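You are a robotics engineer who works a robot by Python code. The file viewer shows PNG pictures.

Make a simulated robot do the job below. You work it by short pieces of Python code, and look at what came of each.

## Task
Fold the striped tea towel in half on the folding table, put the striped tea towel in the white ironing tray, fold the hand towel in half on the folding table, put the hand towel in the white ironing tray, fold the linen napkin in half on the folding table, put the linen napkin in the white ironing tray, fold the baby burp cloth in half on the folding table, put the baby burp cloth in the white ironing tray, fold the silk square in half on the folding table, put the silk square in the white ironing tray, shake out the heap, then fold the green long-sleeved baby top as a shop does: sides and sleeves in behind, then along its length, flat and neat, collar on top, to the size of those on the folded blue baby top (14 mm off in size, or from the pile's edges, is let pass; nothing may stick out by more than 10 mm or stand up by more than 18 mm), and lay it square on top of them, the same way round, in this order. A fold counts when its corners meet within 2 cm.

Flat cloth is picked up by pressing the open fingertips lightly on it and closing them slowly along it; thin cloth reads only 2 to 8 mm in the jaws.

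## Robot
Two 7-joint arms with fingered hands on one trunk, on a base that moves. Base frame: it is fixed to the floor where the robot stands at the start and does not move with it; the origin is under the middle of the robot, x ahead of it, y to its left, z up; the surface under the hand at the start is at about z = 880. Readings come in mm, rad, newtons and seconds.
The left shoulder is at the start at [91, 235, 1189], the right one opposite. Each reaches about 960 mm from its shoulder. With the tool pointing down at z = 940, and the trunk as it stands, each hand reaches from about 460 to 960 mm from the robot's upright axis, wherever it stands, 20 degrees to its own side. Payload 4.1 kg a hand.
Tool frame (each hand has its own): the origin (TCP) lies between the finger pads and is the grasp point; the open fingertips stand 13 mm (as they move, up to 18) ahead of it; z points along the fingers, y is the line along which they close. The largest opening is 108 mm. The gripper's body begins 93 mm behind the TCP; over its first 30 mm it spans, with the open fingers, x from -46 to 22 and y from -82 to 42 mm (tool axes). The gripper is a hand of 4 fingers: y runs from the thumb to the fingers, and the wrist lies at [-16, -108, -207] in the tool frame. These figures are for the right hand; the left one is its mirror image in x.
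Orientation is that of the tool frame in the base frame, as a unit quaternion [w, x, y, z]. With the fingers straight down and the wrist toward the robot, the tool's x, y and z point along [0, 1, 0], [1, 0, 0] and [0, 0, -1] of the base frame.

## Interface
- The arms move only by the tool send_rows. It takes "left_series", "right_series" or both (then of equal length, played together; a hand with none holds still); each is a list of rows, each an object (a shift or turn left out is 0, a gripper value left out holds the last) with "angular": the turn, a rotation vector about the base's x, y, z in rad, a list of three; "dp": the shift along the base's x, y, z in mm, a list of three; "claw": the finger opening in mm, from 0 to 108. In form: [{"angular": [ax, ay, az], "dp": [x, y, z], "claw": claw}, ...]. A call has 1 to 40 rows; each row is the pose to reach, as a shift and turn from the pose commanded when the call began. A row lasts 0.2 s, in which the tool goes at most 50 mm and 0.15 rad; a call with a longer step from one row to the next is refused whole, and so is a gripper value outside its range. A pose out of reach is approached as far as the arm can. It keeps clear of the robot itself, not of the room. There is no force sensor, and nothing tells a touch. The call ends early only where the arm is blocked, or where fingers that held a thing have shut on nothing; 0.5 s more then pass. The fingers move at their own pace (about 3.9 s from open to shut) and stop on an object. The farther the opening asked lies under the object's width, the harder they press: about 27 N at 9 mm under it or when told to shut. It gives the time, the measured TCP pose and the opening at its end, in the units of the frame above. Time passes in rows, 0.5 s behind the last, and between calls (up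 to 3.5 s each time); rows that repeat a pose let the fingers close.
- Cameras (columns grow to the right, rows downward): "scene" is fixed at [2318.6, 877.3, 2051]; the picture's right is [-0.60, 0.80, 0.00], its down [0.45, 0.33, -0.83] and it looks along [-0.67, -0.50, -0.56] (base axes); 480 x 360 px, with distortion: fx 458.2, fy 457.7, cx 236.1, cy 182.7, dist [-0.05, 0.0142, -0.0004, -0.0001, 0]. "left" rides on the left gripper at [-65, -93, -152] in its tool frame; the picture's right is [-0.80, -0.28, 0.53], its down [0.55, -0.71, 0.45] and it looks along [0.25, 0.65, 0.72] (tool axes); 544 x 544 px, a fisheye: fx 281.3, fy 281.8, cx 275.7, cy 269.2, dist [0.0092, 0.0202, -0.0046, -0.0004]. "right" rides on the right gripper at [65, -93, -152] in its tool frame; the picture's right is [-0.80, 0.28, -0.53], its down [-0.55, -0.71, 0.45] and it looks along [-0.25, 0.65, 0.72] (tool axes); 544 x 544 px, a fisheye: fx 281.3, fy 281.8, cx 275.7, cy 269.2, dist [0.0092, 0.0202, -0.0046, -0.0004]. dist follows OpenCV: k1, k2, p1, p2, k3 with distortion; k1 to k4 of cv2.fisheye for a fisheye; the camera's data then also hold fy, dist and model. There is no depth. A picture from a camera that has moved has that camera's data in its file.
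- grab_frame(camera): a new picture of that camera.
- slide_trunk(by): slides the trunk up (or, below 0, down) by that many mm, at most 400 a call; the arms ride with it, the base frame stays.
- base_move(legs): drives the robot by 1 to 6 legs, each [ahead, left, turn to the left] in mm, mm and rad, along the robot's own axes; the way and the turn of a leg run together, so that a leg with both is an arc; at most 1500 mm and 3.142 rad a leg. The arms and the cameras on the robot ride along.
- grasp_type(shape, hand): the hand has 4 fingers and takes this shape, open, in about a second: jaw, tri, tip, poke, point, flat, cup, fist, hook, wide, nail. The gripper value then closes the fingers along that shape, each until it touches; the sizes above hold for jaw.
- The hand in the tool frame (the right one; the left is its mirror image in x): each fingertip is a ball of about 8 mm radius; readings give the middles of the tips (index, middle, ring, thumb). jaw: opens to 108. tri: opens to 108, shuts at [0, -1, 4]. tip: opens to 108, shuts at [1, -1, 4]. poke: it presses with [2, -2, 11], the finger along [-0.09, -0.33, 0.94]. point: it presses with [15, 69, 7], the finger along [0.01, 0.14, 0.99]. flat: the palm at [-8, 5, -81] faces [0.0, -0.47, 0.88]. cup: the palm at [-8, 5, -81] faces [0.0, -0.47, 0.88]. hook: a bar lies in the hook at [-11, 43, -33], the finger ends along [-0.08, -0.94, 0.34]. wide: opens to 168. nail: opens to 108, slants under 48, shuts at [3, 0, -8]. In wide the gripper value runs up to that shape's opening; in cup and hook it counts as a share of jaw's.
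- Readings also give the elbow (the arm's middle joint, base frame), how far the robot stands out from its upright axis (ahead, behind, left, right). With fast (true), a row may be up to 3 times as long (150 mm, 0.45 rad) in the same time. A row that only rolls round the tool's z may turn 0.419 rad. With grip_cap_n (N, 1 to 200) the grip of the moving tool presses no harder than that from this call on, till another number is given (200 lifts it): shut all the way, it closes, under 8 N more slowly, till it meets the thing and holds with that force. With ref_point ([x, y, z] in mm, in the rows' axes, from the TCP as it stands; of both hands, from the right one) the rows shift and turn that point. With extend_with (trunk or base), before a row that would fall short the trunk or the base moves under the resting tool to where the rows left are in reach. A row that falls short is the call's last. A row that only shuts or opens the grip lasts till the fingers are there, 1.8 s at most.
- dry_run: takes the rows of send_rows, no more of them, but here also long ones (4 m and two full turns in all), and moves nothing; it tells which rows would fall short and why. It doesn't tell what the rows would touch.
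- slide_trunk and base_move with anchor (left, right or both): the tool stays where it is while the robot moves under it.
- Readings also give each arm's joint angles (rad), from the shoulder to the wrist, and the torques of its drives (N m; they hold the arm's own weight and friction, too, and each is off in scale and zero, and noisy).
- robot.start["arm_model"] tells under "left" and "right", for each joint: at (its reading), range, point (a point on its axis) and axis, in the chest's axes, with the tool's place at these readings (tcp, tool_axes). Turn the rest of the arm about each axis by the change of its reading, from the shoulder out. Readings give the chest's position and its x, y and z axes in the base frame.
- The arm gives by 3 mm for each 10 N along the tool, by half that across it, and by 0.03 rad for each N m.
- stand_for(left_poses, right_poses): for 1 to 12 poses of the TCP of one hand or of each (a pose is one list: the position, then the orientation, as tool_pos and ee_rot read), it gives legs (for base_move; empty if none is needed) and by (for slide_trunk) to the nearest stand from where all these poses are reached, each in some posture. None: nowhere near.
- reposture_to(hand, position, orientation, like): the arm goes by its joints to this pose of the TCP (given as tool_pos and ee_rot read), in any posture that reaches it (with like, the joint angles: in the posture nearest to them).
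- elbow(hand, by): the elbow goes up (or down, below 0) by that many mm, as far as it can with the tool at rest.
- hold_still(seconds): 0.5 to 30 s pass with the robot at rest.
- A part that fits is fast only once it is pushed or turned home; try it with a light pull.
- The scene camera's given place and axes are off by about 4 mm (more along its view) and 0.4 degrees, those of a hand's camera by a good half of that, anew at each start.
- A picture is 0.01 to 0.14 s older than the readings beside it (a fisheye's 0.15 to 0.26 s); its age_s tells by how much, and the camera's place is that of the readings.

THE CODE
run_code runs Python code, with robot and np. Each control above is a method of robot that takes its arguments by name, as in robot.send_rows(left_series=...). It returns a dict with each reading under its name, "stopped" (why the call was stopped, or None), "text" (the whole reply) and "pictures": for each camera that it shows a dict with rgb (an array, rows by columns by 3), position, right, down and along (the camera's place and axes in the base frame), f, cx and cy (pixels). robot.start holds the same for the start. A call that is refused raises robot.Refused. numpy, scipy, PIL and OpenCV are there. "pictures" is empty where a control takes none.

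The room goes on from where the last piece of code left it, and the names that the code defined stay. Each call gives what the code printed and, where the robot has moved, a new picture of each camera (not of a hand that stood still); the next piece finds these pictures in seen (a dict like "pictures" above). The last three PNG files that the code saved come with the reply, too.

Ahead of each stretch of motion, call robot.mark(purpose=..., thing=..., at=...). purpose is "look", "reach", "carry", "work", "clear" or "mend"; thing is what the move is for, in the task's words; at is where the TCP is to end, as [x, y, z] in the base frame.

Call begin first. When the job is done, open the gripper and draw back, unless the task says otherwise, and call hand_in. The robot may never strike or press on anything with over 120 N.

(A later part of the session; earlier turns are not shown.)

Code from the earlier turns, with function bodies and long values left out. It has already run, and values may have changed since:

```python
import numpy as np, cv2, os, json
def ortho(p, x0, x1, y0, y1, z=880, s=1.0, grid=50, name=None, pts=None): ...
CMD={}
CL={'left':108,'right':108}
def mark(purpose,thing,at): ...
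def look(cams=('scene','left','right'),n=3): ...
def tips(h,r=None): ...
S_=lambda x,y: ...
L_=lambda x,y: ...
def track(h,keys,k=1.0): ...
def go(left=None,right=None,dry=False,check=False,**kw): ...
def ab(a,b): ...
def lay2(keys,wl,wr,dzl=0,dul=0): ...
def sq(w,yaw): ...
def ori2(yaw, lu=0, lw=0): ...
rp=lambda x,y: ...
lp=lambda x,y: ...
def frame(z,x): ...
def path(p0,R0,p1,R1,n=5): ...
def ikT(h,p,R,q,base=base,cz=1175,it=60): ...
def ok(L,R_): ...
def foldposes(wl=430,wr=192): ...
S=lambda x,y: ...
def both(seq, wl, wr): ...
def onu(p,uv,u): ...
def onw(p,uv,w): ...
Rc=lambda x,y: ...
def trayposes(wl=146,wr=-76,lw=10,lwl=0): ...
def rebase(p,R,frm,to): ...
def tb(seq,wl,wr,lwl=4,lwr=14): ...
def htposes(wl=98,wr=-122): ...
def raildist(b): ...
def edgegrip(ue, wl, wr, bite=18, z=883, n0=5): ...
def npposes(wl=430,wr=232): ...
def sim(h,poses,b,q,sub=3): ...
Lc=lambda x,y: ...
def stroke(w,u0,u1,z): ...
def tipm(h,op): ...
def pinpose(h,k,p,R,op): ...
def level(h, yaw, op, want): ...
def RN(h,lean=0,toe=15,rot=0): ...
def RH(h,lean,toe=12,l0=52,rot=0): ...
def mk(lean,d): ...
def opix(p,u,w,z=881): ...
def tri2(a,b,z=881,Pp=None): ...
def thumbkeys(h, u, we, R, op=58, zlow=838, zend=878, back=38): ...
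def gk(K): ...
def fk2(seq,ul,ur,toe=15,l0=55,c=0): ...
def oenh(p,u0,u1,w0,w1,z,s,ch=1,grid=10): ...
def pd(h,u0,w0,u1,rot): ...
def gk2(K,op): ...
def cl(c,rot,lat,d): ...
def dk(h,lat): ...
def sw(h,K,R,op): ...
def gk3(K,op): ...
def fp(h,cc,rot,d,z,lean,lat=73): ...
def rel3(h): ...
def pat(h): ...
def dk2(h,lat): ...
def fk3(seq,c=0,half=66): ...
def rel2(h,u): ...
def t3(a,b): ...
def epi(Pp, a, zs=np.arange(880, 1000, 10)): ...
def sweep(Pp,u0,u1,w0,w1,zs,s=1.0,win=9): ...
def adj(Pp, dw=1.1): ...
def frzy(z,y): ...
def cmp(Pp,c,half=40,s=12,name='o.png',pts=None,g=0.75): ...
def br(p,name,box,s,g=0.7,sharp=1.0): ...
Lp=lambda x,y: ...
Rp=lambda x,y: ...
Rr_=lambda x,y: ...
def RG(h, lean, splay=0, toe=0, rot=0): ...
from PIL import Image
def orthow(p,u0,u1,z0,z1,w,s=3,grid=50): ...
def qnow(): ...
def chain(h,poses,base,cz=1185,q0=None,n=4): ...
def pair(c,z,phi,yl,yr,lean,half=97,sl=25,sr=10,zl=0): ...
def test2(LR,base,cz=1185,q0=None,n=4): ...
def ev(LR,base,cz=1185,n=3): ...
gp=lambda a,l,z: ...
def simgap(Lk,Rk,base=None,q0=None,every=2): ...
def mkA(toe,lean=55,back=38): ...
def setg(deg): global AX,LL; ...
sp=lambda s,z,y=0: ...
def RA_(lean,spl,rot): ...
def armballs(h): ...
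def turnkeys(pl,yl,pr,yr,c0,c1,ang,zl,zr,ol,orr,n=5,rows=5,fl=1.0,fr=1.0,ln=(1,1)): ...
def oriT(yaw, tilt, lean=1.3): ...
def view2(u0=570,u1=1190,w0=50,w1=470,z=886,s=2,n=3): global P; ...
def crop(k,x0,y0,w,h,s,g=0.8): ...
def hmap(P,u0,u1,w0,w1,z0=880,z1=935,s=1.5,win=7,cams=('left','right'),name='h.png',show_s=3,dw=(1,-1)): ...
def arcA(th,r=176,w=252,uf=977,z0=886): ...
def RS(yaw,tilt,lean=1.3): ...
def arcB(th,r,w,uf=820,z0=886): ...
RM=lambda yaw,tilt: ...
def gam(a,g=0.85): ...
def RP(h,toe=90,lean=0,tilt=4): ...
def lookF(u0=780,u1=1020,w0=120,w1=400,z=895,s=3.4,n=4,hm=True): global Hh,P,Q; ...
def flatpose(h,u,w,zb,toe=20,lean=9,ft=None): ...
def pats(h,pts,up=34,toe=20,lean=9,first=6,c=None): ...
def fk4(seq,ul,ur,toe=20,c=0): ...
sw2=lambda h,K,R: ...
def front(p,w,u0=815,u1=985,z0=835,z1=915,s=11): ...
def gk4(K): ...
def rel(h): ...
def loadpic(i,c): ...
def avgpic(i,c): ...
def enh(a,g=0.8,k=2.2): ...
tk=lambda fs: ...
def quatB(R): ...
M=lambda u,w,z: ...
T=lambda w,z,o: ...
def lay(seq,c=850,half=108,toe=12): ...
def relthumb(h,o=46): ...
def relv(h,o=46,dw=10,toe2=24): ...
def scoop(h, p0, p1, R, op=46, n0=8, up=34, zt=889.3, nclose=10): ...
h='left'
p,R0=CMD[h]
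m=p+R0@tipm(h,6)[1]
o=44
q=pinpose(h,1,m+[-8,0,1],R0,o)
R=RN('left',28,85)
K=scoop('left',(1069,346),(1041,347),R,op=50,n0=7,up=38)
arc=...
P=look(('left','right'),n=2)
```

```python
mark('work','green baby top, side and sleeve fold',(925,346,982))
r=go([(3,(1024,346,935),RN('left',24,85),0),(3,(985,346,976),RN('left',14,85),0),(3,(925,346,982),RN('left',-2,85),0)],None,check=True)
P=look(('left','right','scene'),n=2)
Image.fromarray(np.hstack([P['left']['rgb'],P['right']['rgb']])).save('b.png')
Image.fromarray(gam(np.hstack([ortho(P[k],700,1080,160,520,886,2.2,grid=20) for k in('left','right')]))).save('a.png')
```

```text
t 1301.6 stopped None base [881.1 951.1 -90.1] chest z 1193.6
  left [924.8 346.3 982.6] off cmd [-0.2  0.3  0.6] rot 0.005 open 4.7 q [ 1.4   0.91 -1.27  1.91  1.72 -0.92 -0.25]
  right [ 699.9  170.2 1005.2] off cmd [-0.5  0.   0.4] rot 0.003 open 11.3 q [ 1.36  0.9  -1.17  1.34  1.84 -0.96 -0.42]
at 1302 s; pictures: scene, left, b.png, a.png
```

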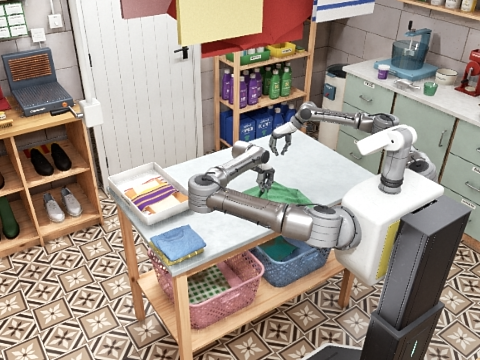

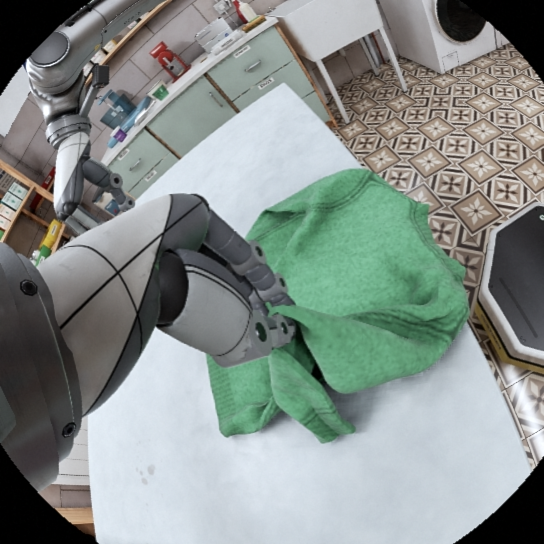

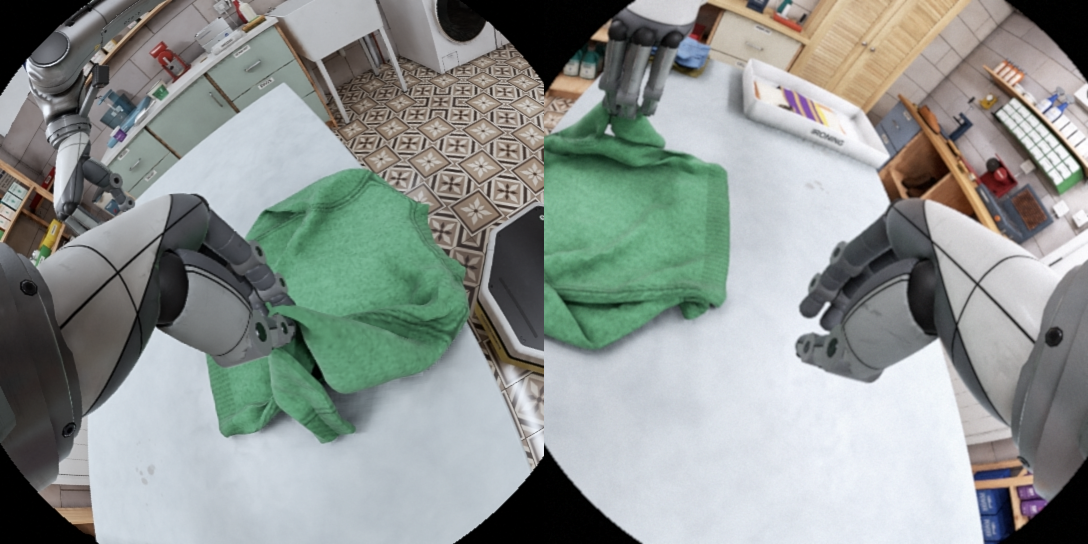

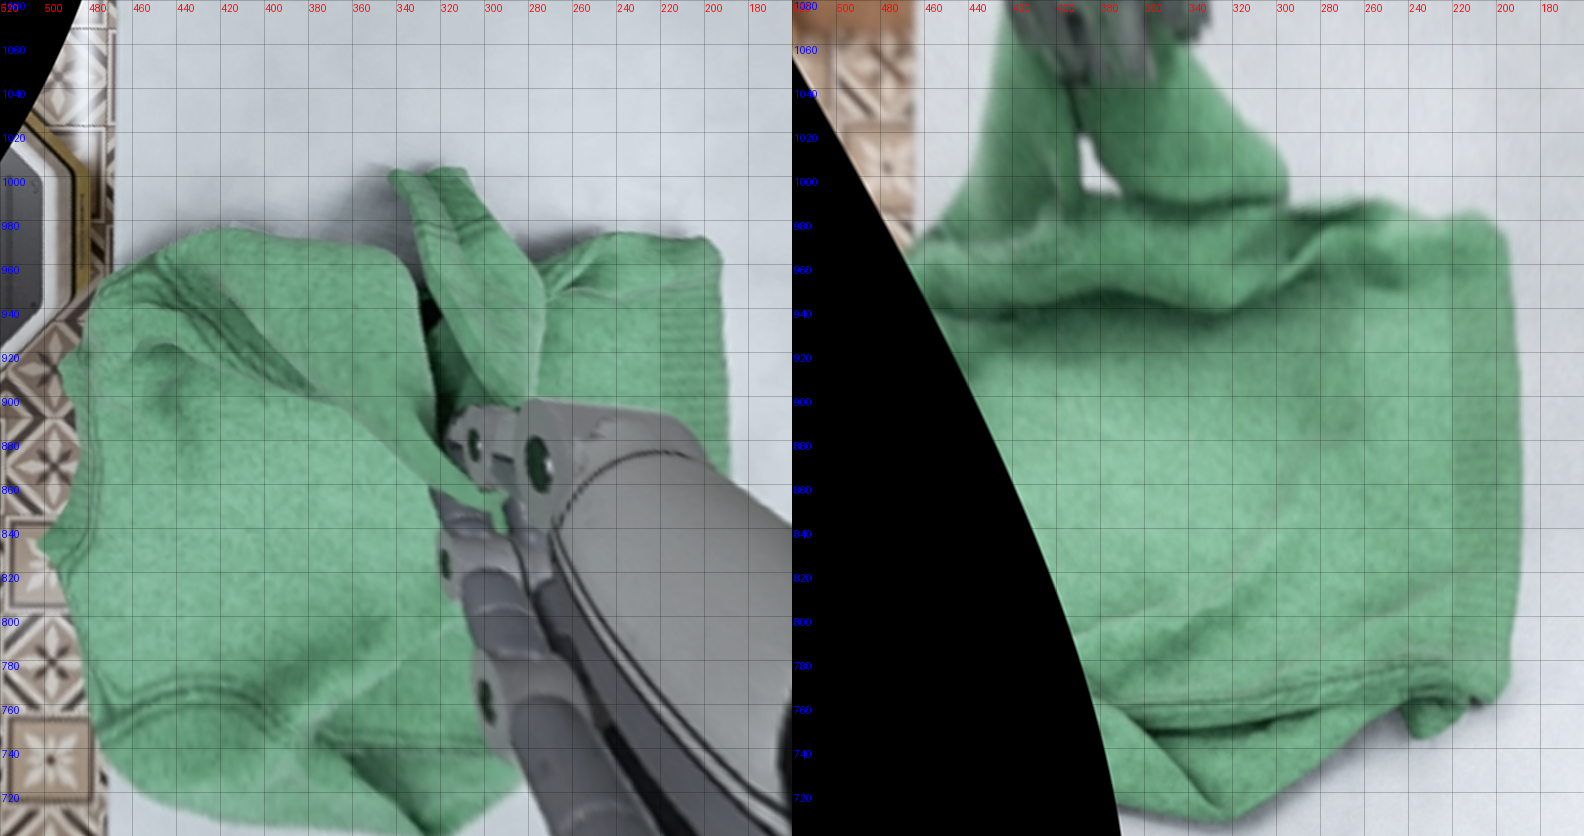

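```python
mark('work','green baby top, side and sleeve fold',(850,348,935))
r=go([(3,(882,347,968),RN('left',-14,85),0),(3,(850,348,938),RN('left',-22,85),0)],None,check=True)
P=look(('left','right','scene'),n=2)
Image.fromarray(np.hstack([P['left']['rgb'],P['right']['rgb']])).save('b.png')
Image.fromarray(gam(np.hstack([ortho(P[k],700,1040,160,520,890,2.2,grid=20) for k in('left','right')]))).save('a.png')
```

```text
t 1303.6 stopped None base [881.1 951.1 -90.1] chest z 1191.3
  left [849.6 349.  938.1] off cmd [-0.4  1.   0.1] rot 0.004 open 4.7 q [ 1.56  0.57 -1.45  1.7   1.62 -1.13 -0.05]
  right [ 698.7  169.9 1004.9] off cmd [-1.7 -0.3  0.1] rot 0.002 open 11.3 q [ 1.37  0.9  -1.17  1.34  1.84 -0.96 -0.42]
at 1304 s; pictures: scene, left, b.png, a.png
```

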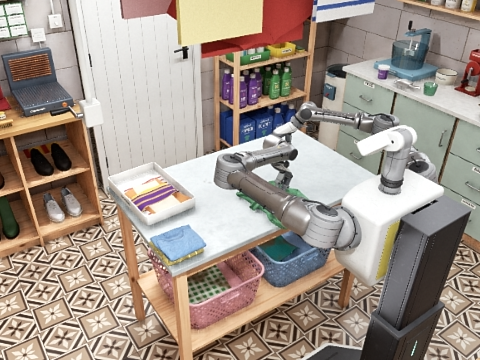

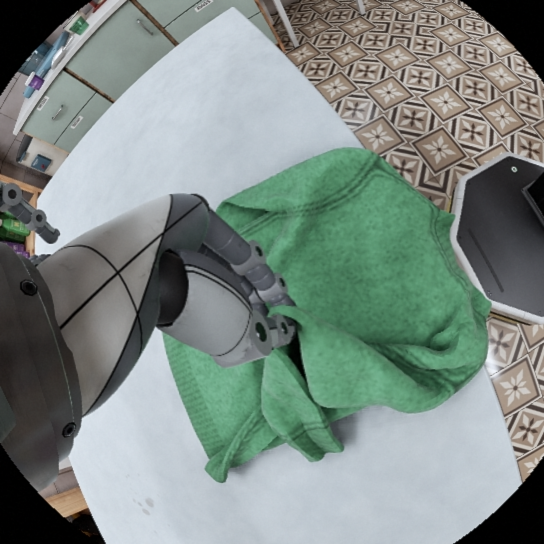

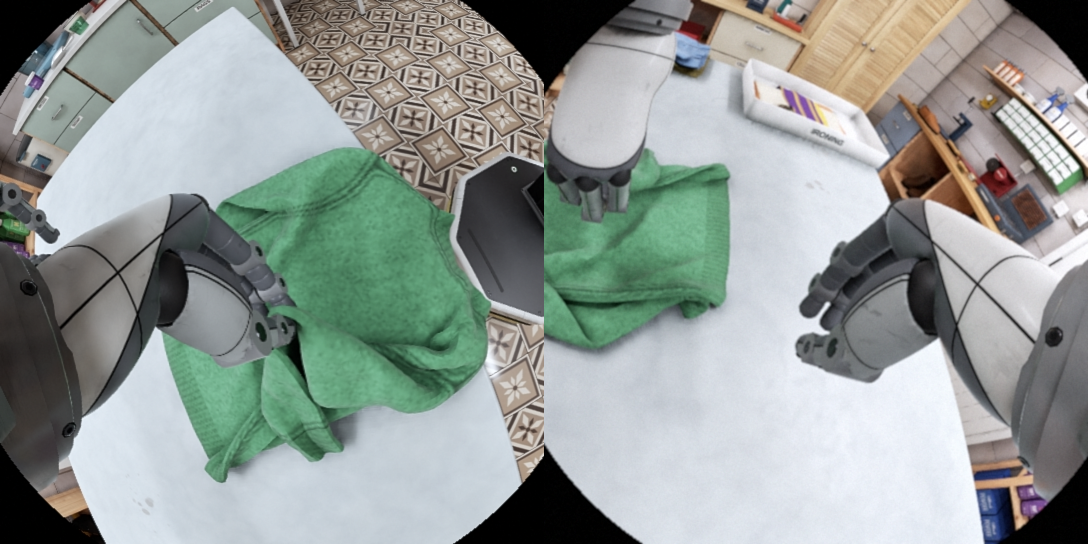

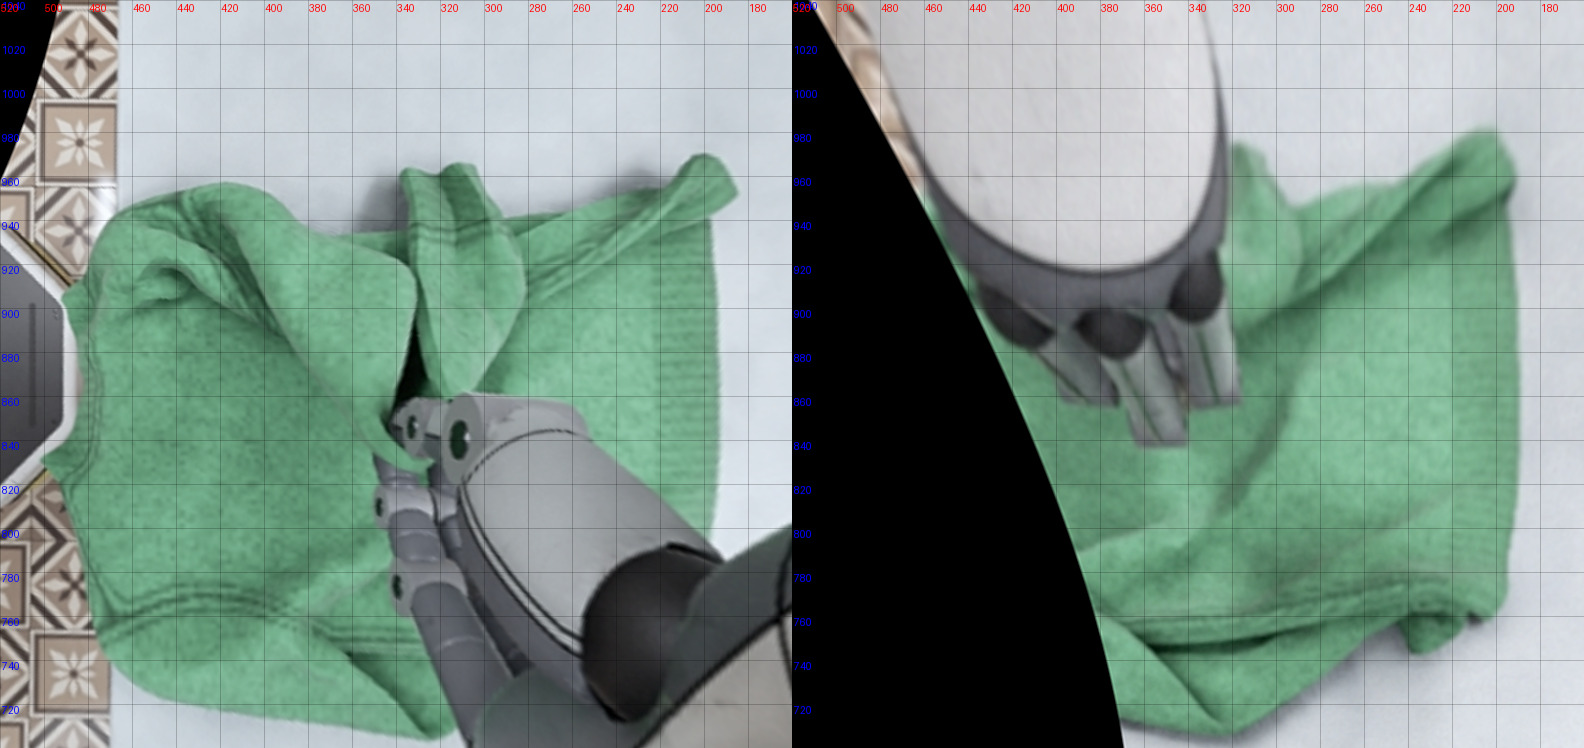

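```python
h='left'; R0=RN(h,-24,85); p=np.array([860,346,909.]); m=p+R0@tipm(h,5)[1]; o=44
q=pinpose(h,1,m+[-6,0,0],R0,o)
mark('work','green baby top, side and sleeve fold',p)
r=go([(3,p,R0,0)],None,check=True)
mark('clear','green baby top',(925,285,985))
r=go([(7,q,R0,o),(1,None,None,o),(3,q+[4,-4,38],RN(h,-14,85),o),(4,(935,275,985),RN(h,3,70),o)],None,check=True)
P=look(('left','right','scene'),n=3)
Image.fromarray(gam(np.hstack([ortho(P[k],720,1020,160,520,898,2.2,grid=20) for k in('left','right')]))).save('a.png')
Image.fromarray(np.hstack([crop('left',230,130,314,314,2.6),crop('right',0,70,260,260,3.14)[:816]])).save('b.png')
```

```text
t 1305.1 stopped None base [881.1 951.1 -90.1] chest z 1191.3
  left [858.9 347.  909.4] off cmd [-1.1  1.   0.4] rot 0.006 open 4.7 q [ 1.52  0.55 -1.48  1.68  1.59 -1.12 -0.06]
  right [ 698.9  169.9 1004.9] off cmd [-1.5 -0.2  0.1] rot 0.002 open 11.3 q [ 1.37  0.9  -1.17  1.34  1.84 -0.96 -0.42]
t 1309.2 stopped None base [881.1 951.1 -90.1] chest z 1192.8
  left [935.3 275.8 985.3] off cmd [0.3 0.8 0.3] rot 0.005 open 41.3 q [ 1.37  0.89 -1.26  1.78  1.62 -0.82 -0.09]
  right [ 699.8  170.  1005.1] off cmd [-0.6 -0.1  0.3] rot 0.002 open 11.3 q [ 1.37  0.9  -1.17  1.34  1.84 -0.96 -0.42]
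at 1309 s; pictures: scene, left, a.png, b.png
```

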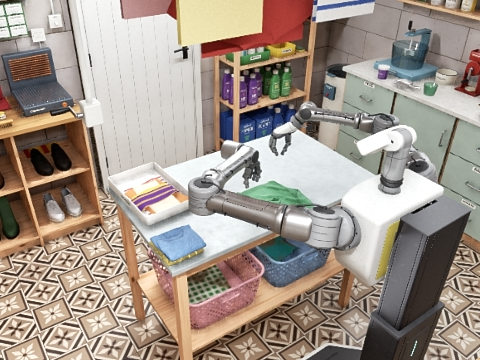

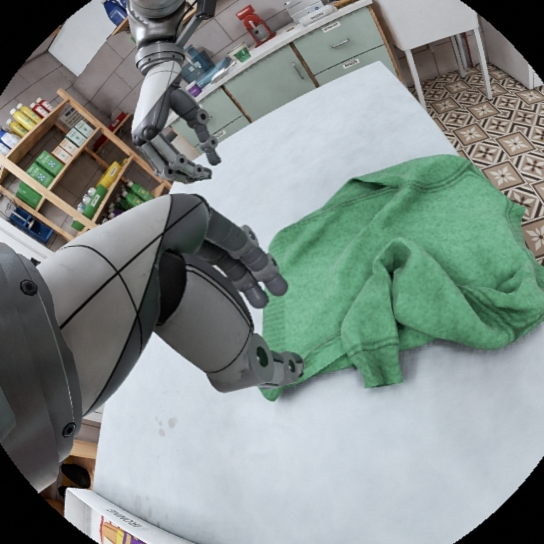

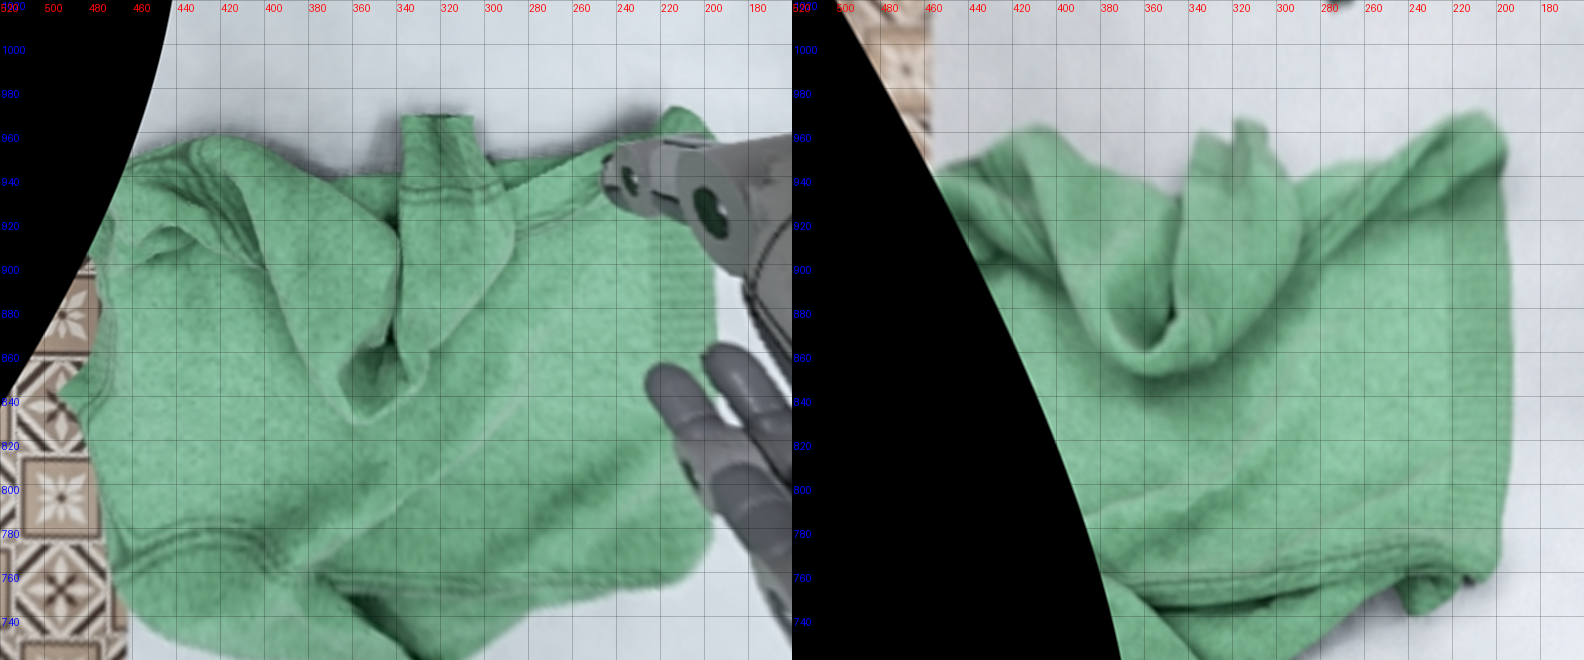

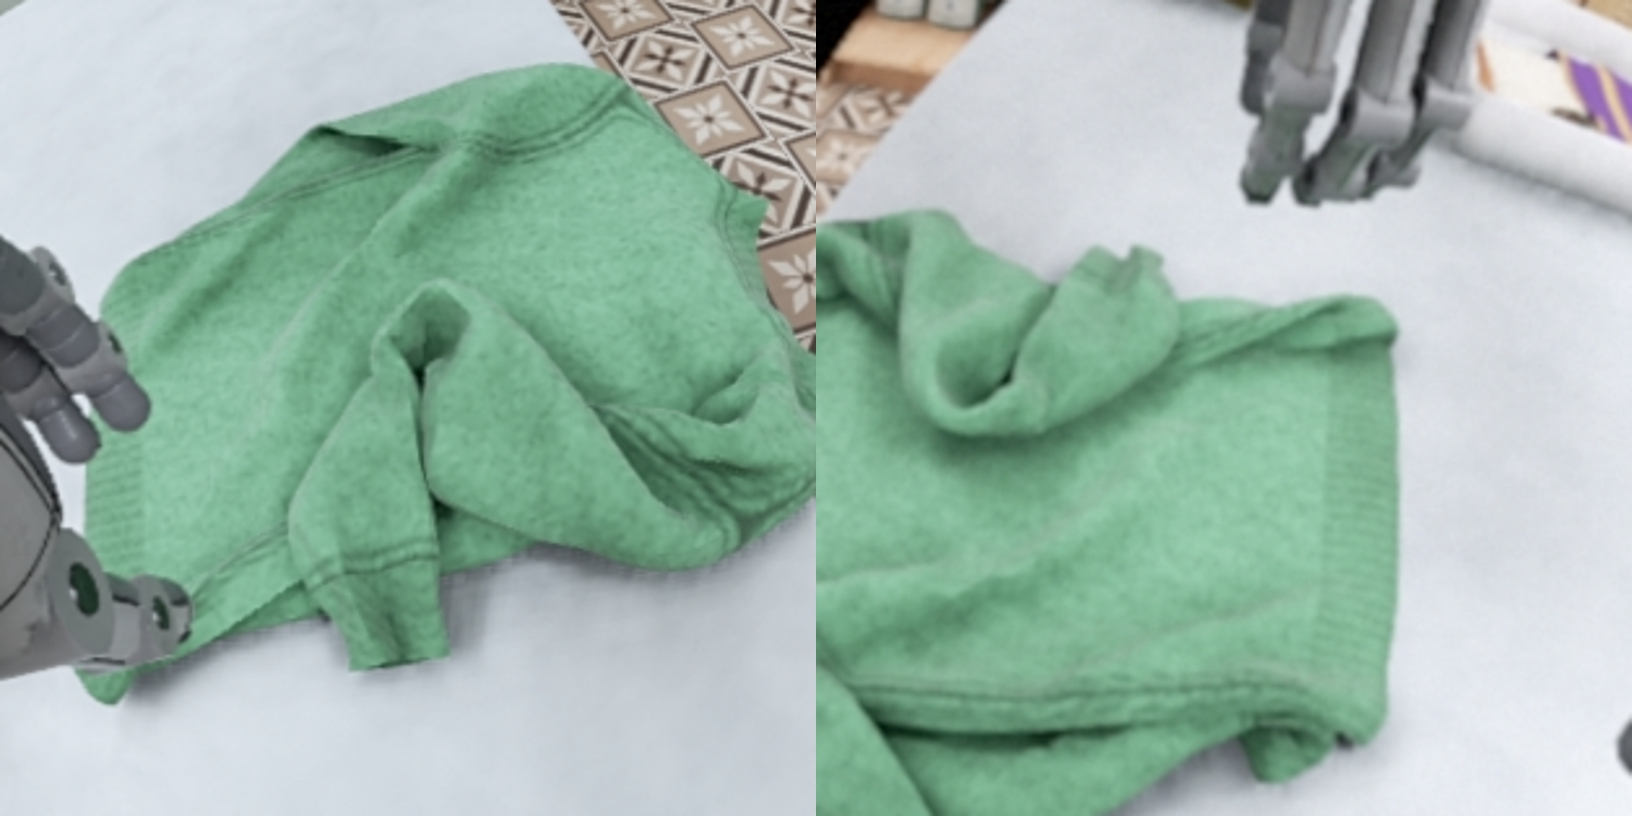

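```python
Hh,Q=hmap(P,820,1000,180,480,z0=880,z1=930,show_s=4)
cmp(P,(940,430,900),half=55,s=7.5,name='o.png',pts=[(955,420,895),(950,445,895),(915,440,900),(915,480,885)])
cmp(P,(950,225,900),half=45,s=9,name='a.png',pts=[(965,210,905),(945,200,885),(945,250,890)])
```

```text
at 1309 s; pictures: h.png, o.png, a.png
```

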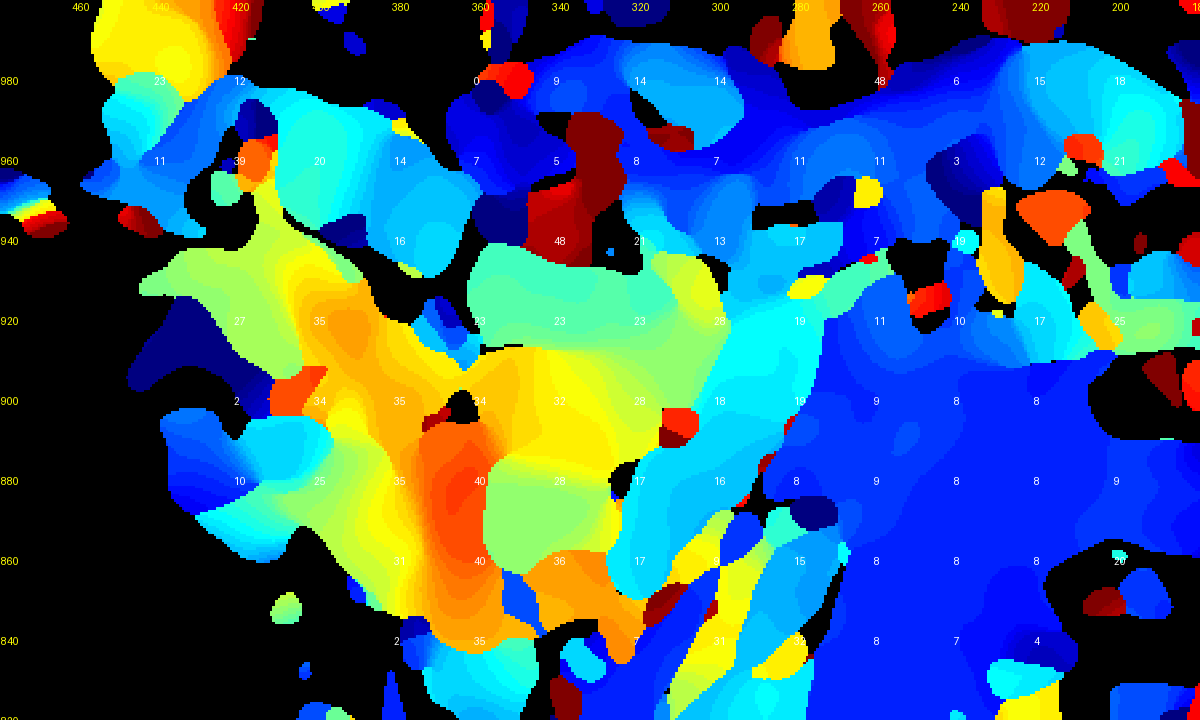

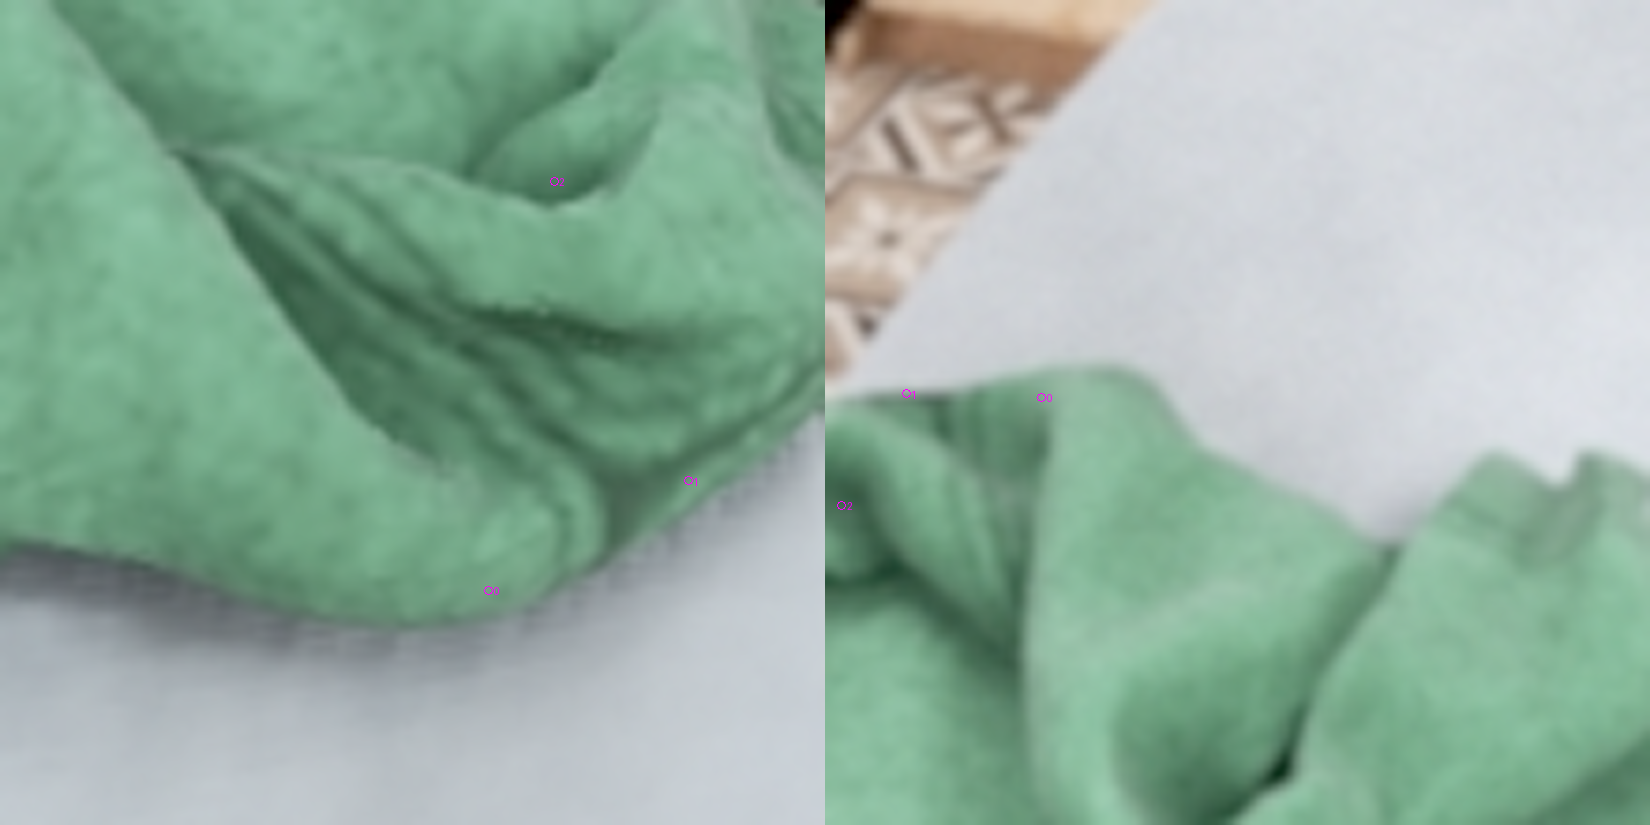

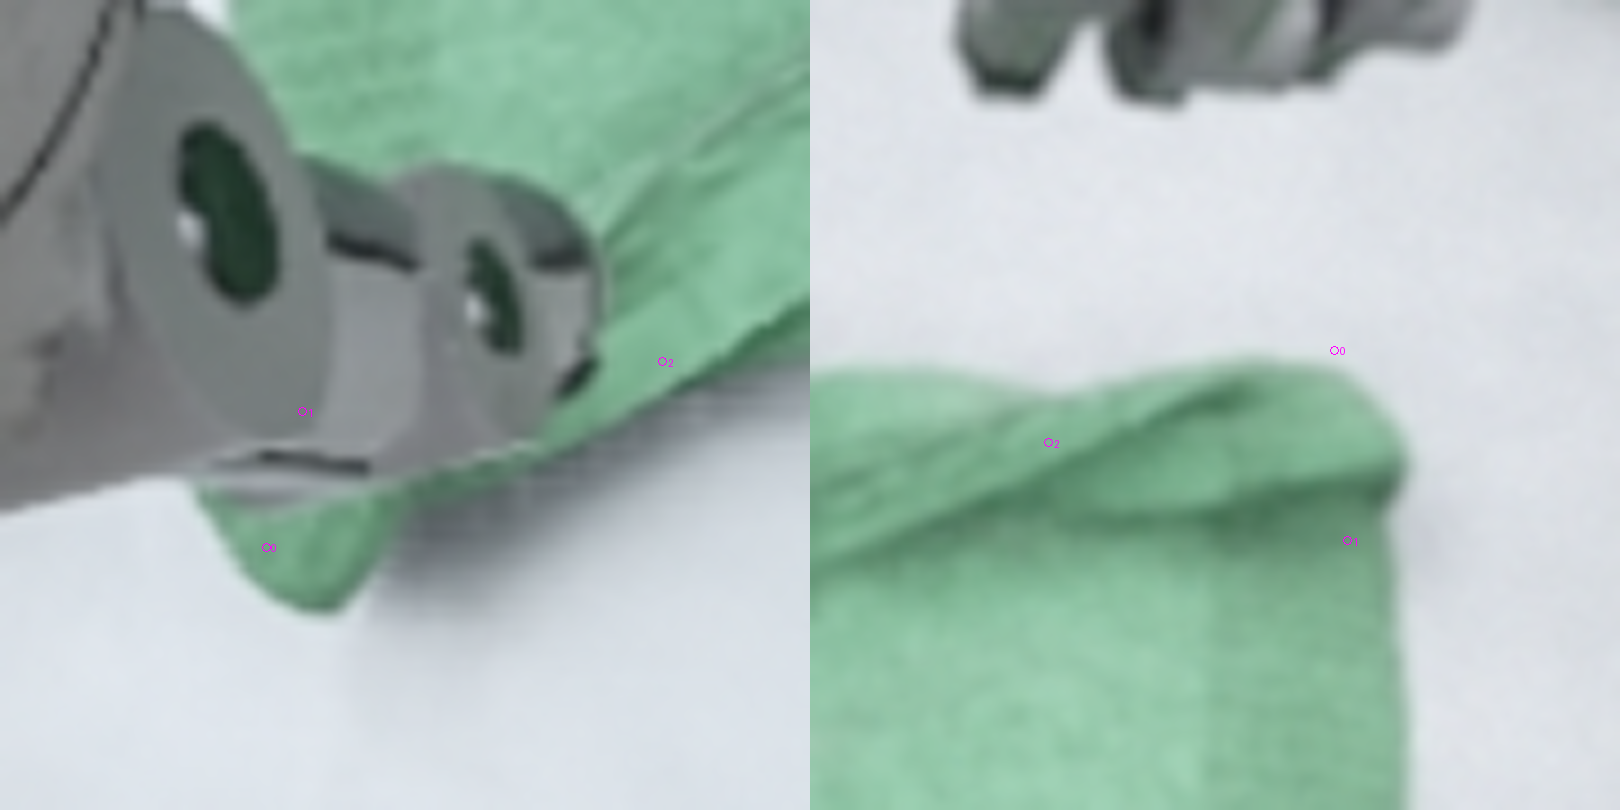

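```python
def scoop2(h,pth,d,R,op=34,n0=7,up=34,zt=889.3,nclose=8,zf=None):
    # ends with the thumb at pth; the fingers come straight down while the thumb slides in along d
    d=np.array([d[0],d[1],0.]); d/=np.linalg.norm(d); end=pinpose(h,3,(pth[0],pth[1],zt),R,0)
    f=end+R@tipm(h,4)[1]; a=pinpose(h,1,f,R,op); a[2]=pinpose(h,3,(0,0,zt),R,op)[2]
    return [(n0,a-3*d+[0,0,up],R,op),(3,a,None,op),(nclose,end,None,0),(3,None,None,0)]
R=RN('left',30,85)
K=scoop2('left',(951,430),(-1,0),R,op=36,n0=7,up=36)
print([np.round(k[1],1) for k in K[:3]], (K[1][1]+tipm('left',36)@R.T).round())
arc=[(3,(948,445,922),RN('left',20,85),0),(3,(938,464,932),RN('left',4,85),0),(3,(920,468,922),RN('left',-12,85),0),(3,(908,468,908),RN('left',-25,85),0)]
print(ok(K+arc,None), simgap(K+arc,None))
mark('reach','green baby top, shoulder',K[2][1])
r=go(K,None,check=True,grip_cap_n=10)
P=look(('left','right'),n=2); cmp(P,(940,430,900),half=60,s=7,name='o.png')
```

```text
[array([961.6, 429.7, 940.8]), array([958.6, 429.7, 904.8]), array([944.8, 428.5, 896.4])] [[934. 437. 914.]
 [935. 418. 914.]
 [939. 400. 918.]
 [980. 430. 889.]]
OK ('err', 0, 'mg', np.float64(0.21), 'min gap', 187, 'lowest elbow', 1084)
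t 1314.1 stopped None base [881.1 951.1 -90.1] chest z 1192.0
  left [945.2 429.3 896.8] off cmd [0.4 0.9 0.4] rot 0.004 open 5.5 q [ 0.84  1.08 -1.05  2.12  1.94 -0.46 -0.79]
  right [ 699.9  170.  1005.1] off cmd [-0.5 -0.2  0.3] rot 0.003 open 11.3 q [ 1.37  0.9  -1.17  1.33  1.84 -0.96 -0.43]
at 1314 s; pictures: scene, left, o.png
```

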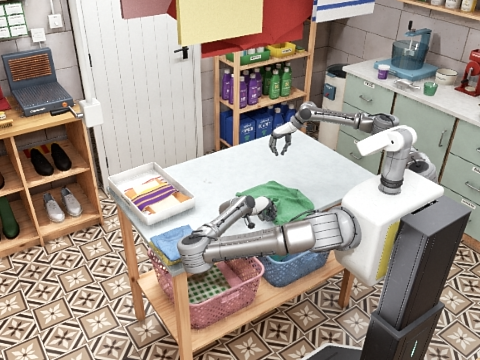

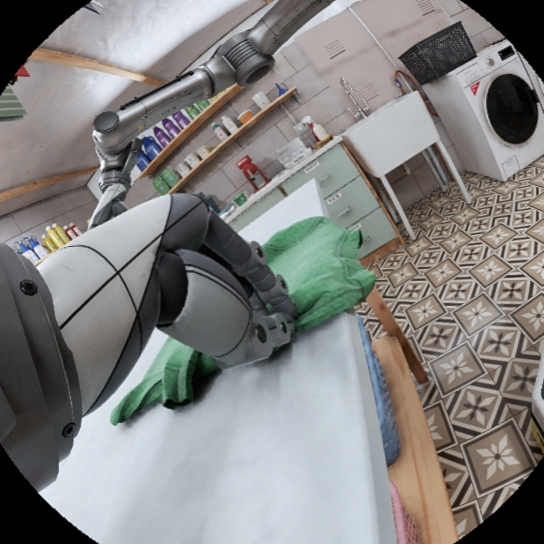

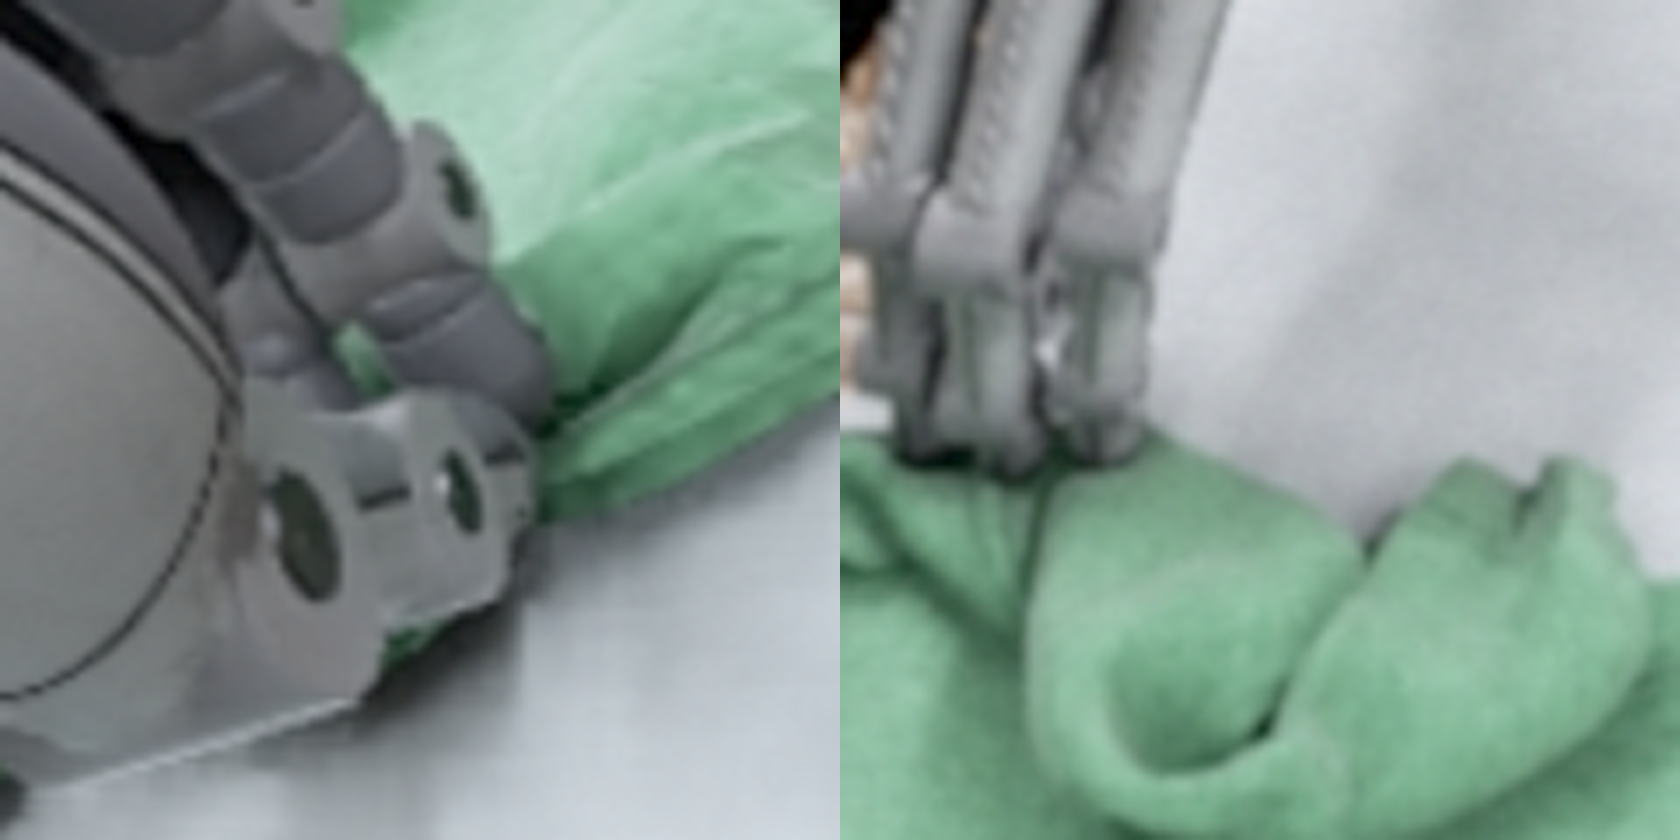

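```python
mark('work','green baby top, shoulder fold',(925,466,926))
r=go([(3,(950,446,920),RN('left',20,85),0),(3,(940,463,932),RN('left',4,85),0),(2,(925,466,926),RN('left',-10,85),0)],[(8,(705,300,1005),RN('right',3,62),None)],check=True)
P=look(('left','right'),n=2)
Image.fromarray(np.hstack([P['left']['rgb'],P['right']['rgb']])).save('b.png')
cmp(P,(925,440,905),half=75,s=5.5,name='o.png')
```

```text
ENDED EARLY stopped in row 6 (left hand): the held thing left the tool; the commanded pose is now the measured one []
t 1316.0 stopped stopped in row 6 (left hand): the held thing left the tool; the commanded pose is now the measured one base [881.1 951.1 -90.1] chest z 1191.4
  left [942.4 461.3 931.8] off cmd [0. 0. 0.] rot 0.000 open 0.0 q [ 1.18  1.09 -1.32  2.32  1.39 -0.68 -0.02]
  right [ 703.5  266.8 1005.3] off cmd [0. 0. 0.] rot 0.000 open 11.3 q [ 1.32  1.13 -1.22  1.81  1.72 -0.83 -0.17]
at 1316 s; pictures: scene, right, left, b.png, o.png
```

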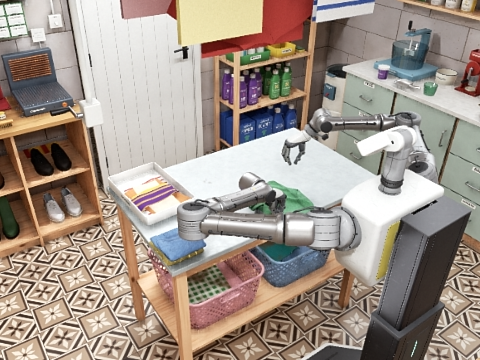

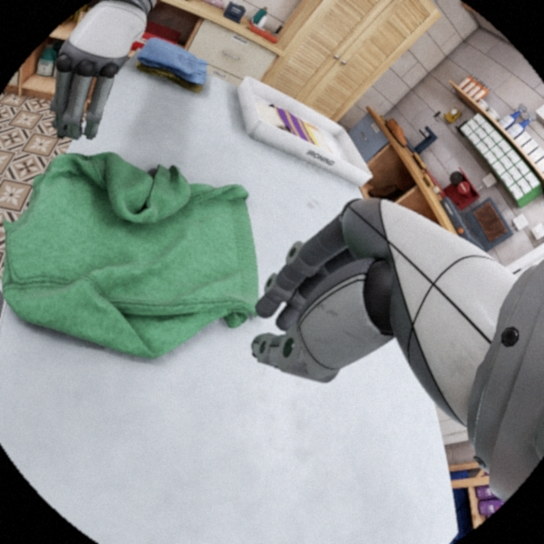

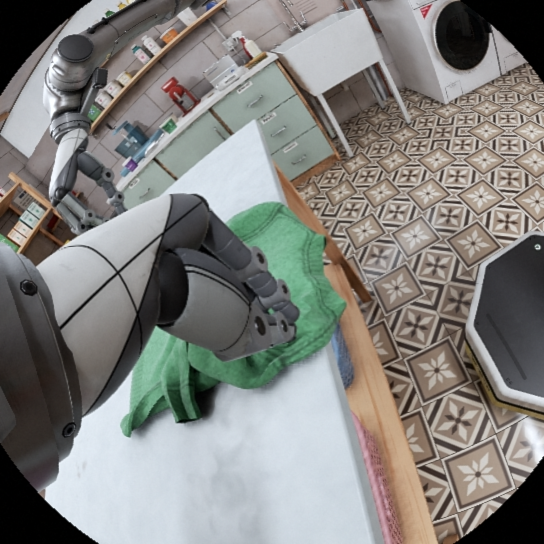

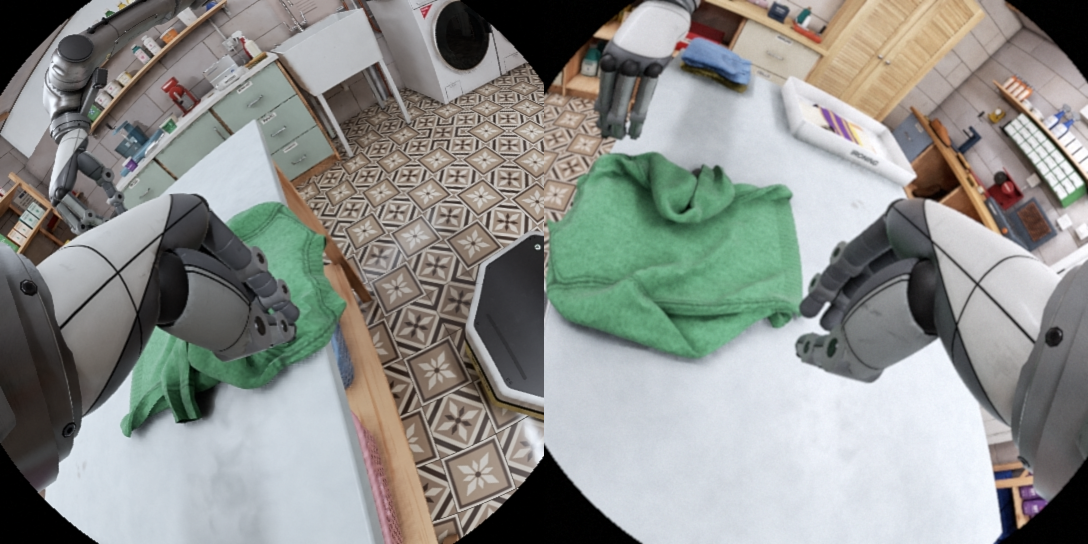

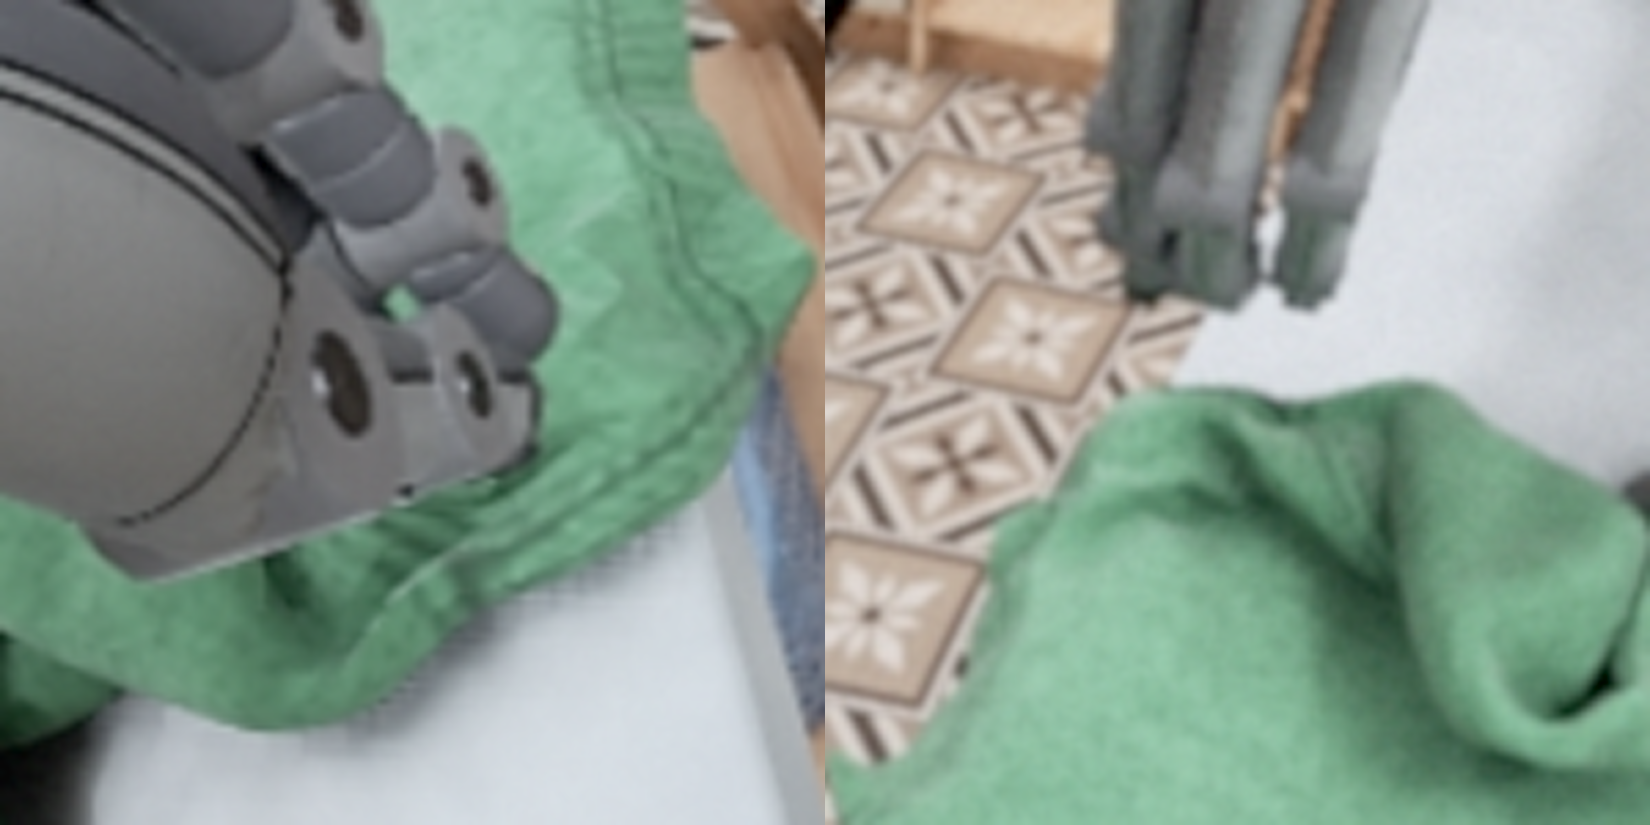

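```python
P=look(('left','right'),n=4)
Image.fromarray(gam(np.hstack([ortho(P[k],800,1000,280,520,898,3.3,grid=20) for k in('left','right')]))).save('a.png')
print(CL)
```

```text
{'left': 0.0, 'right': 10.0}
at 1316 s; pictures: a.png
```

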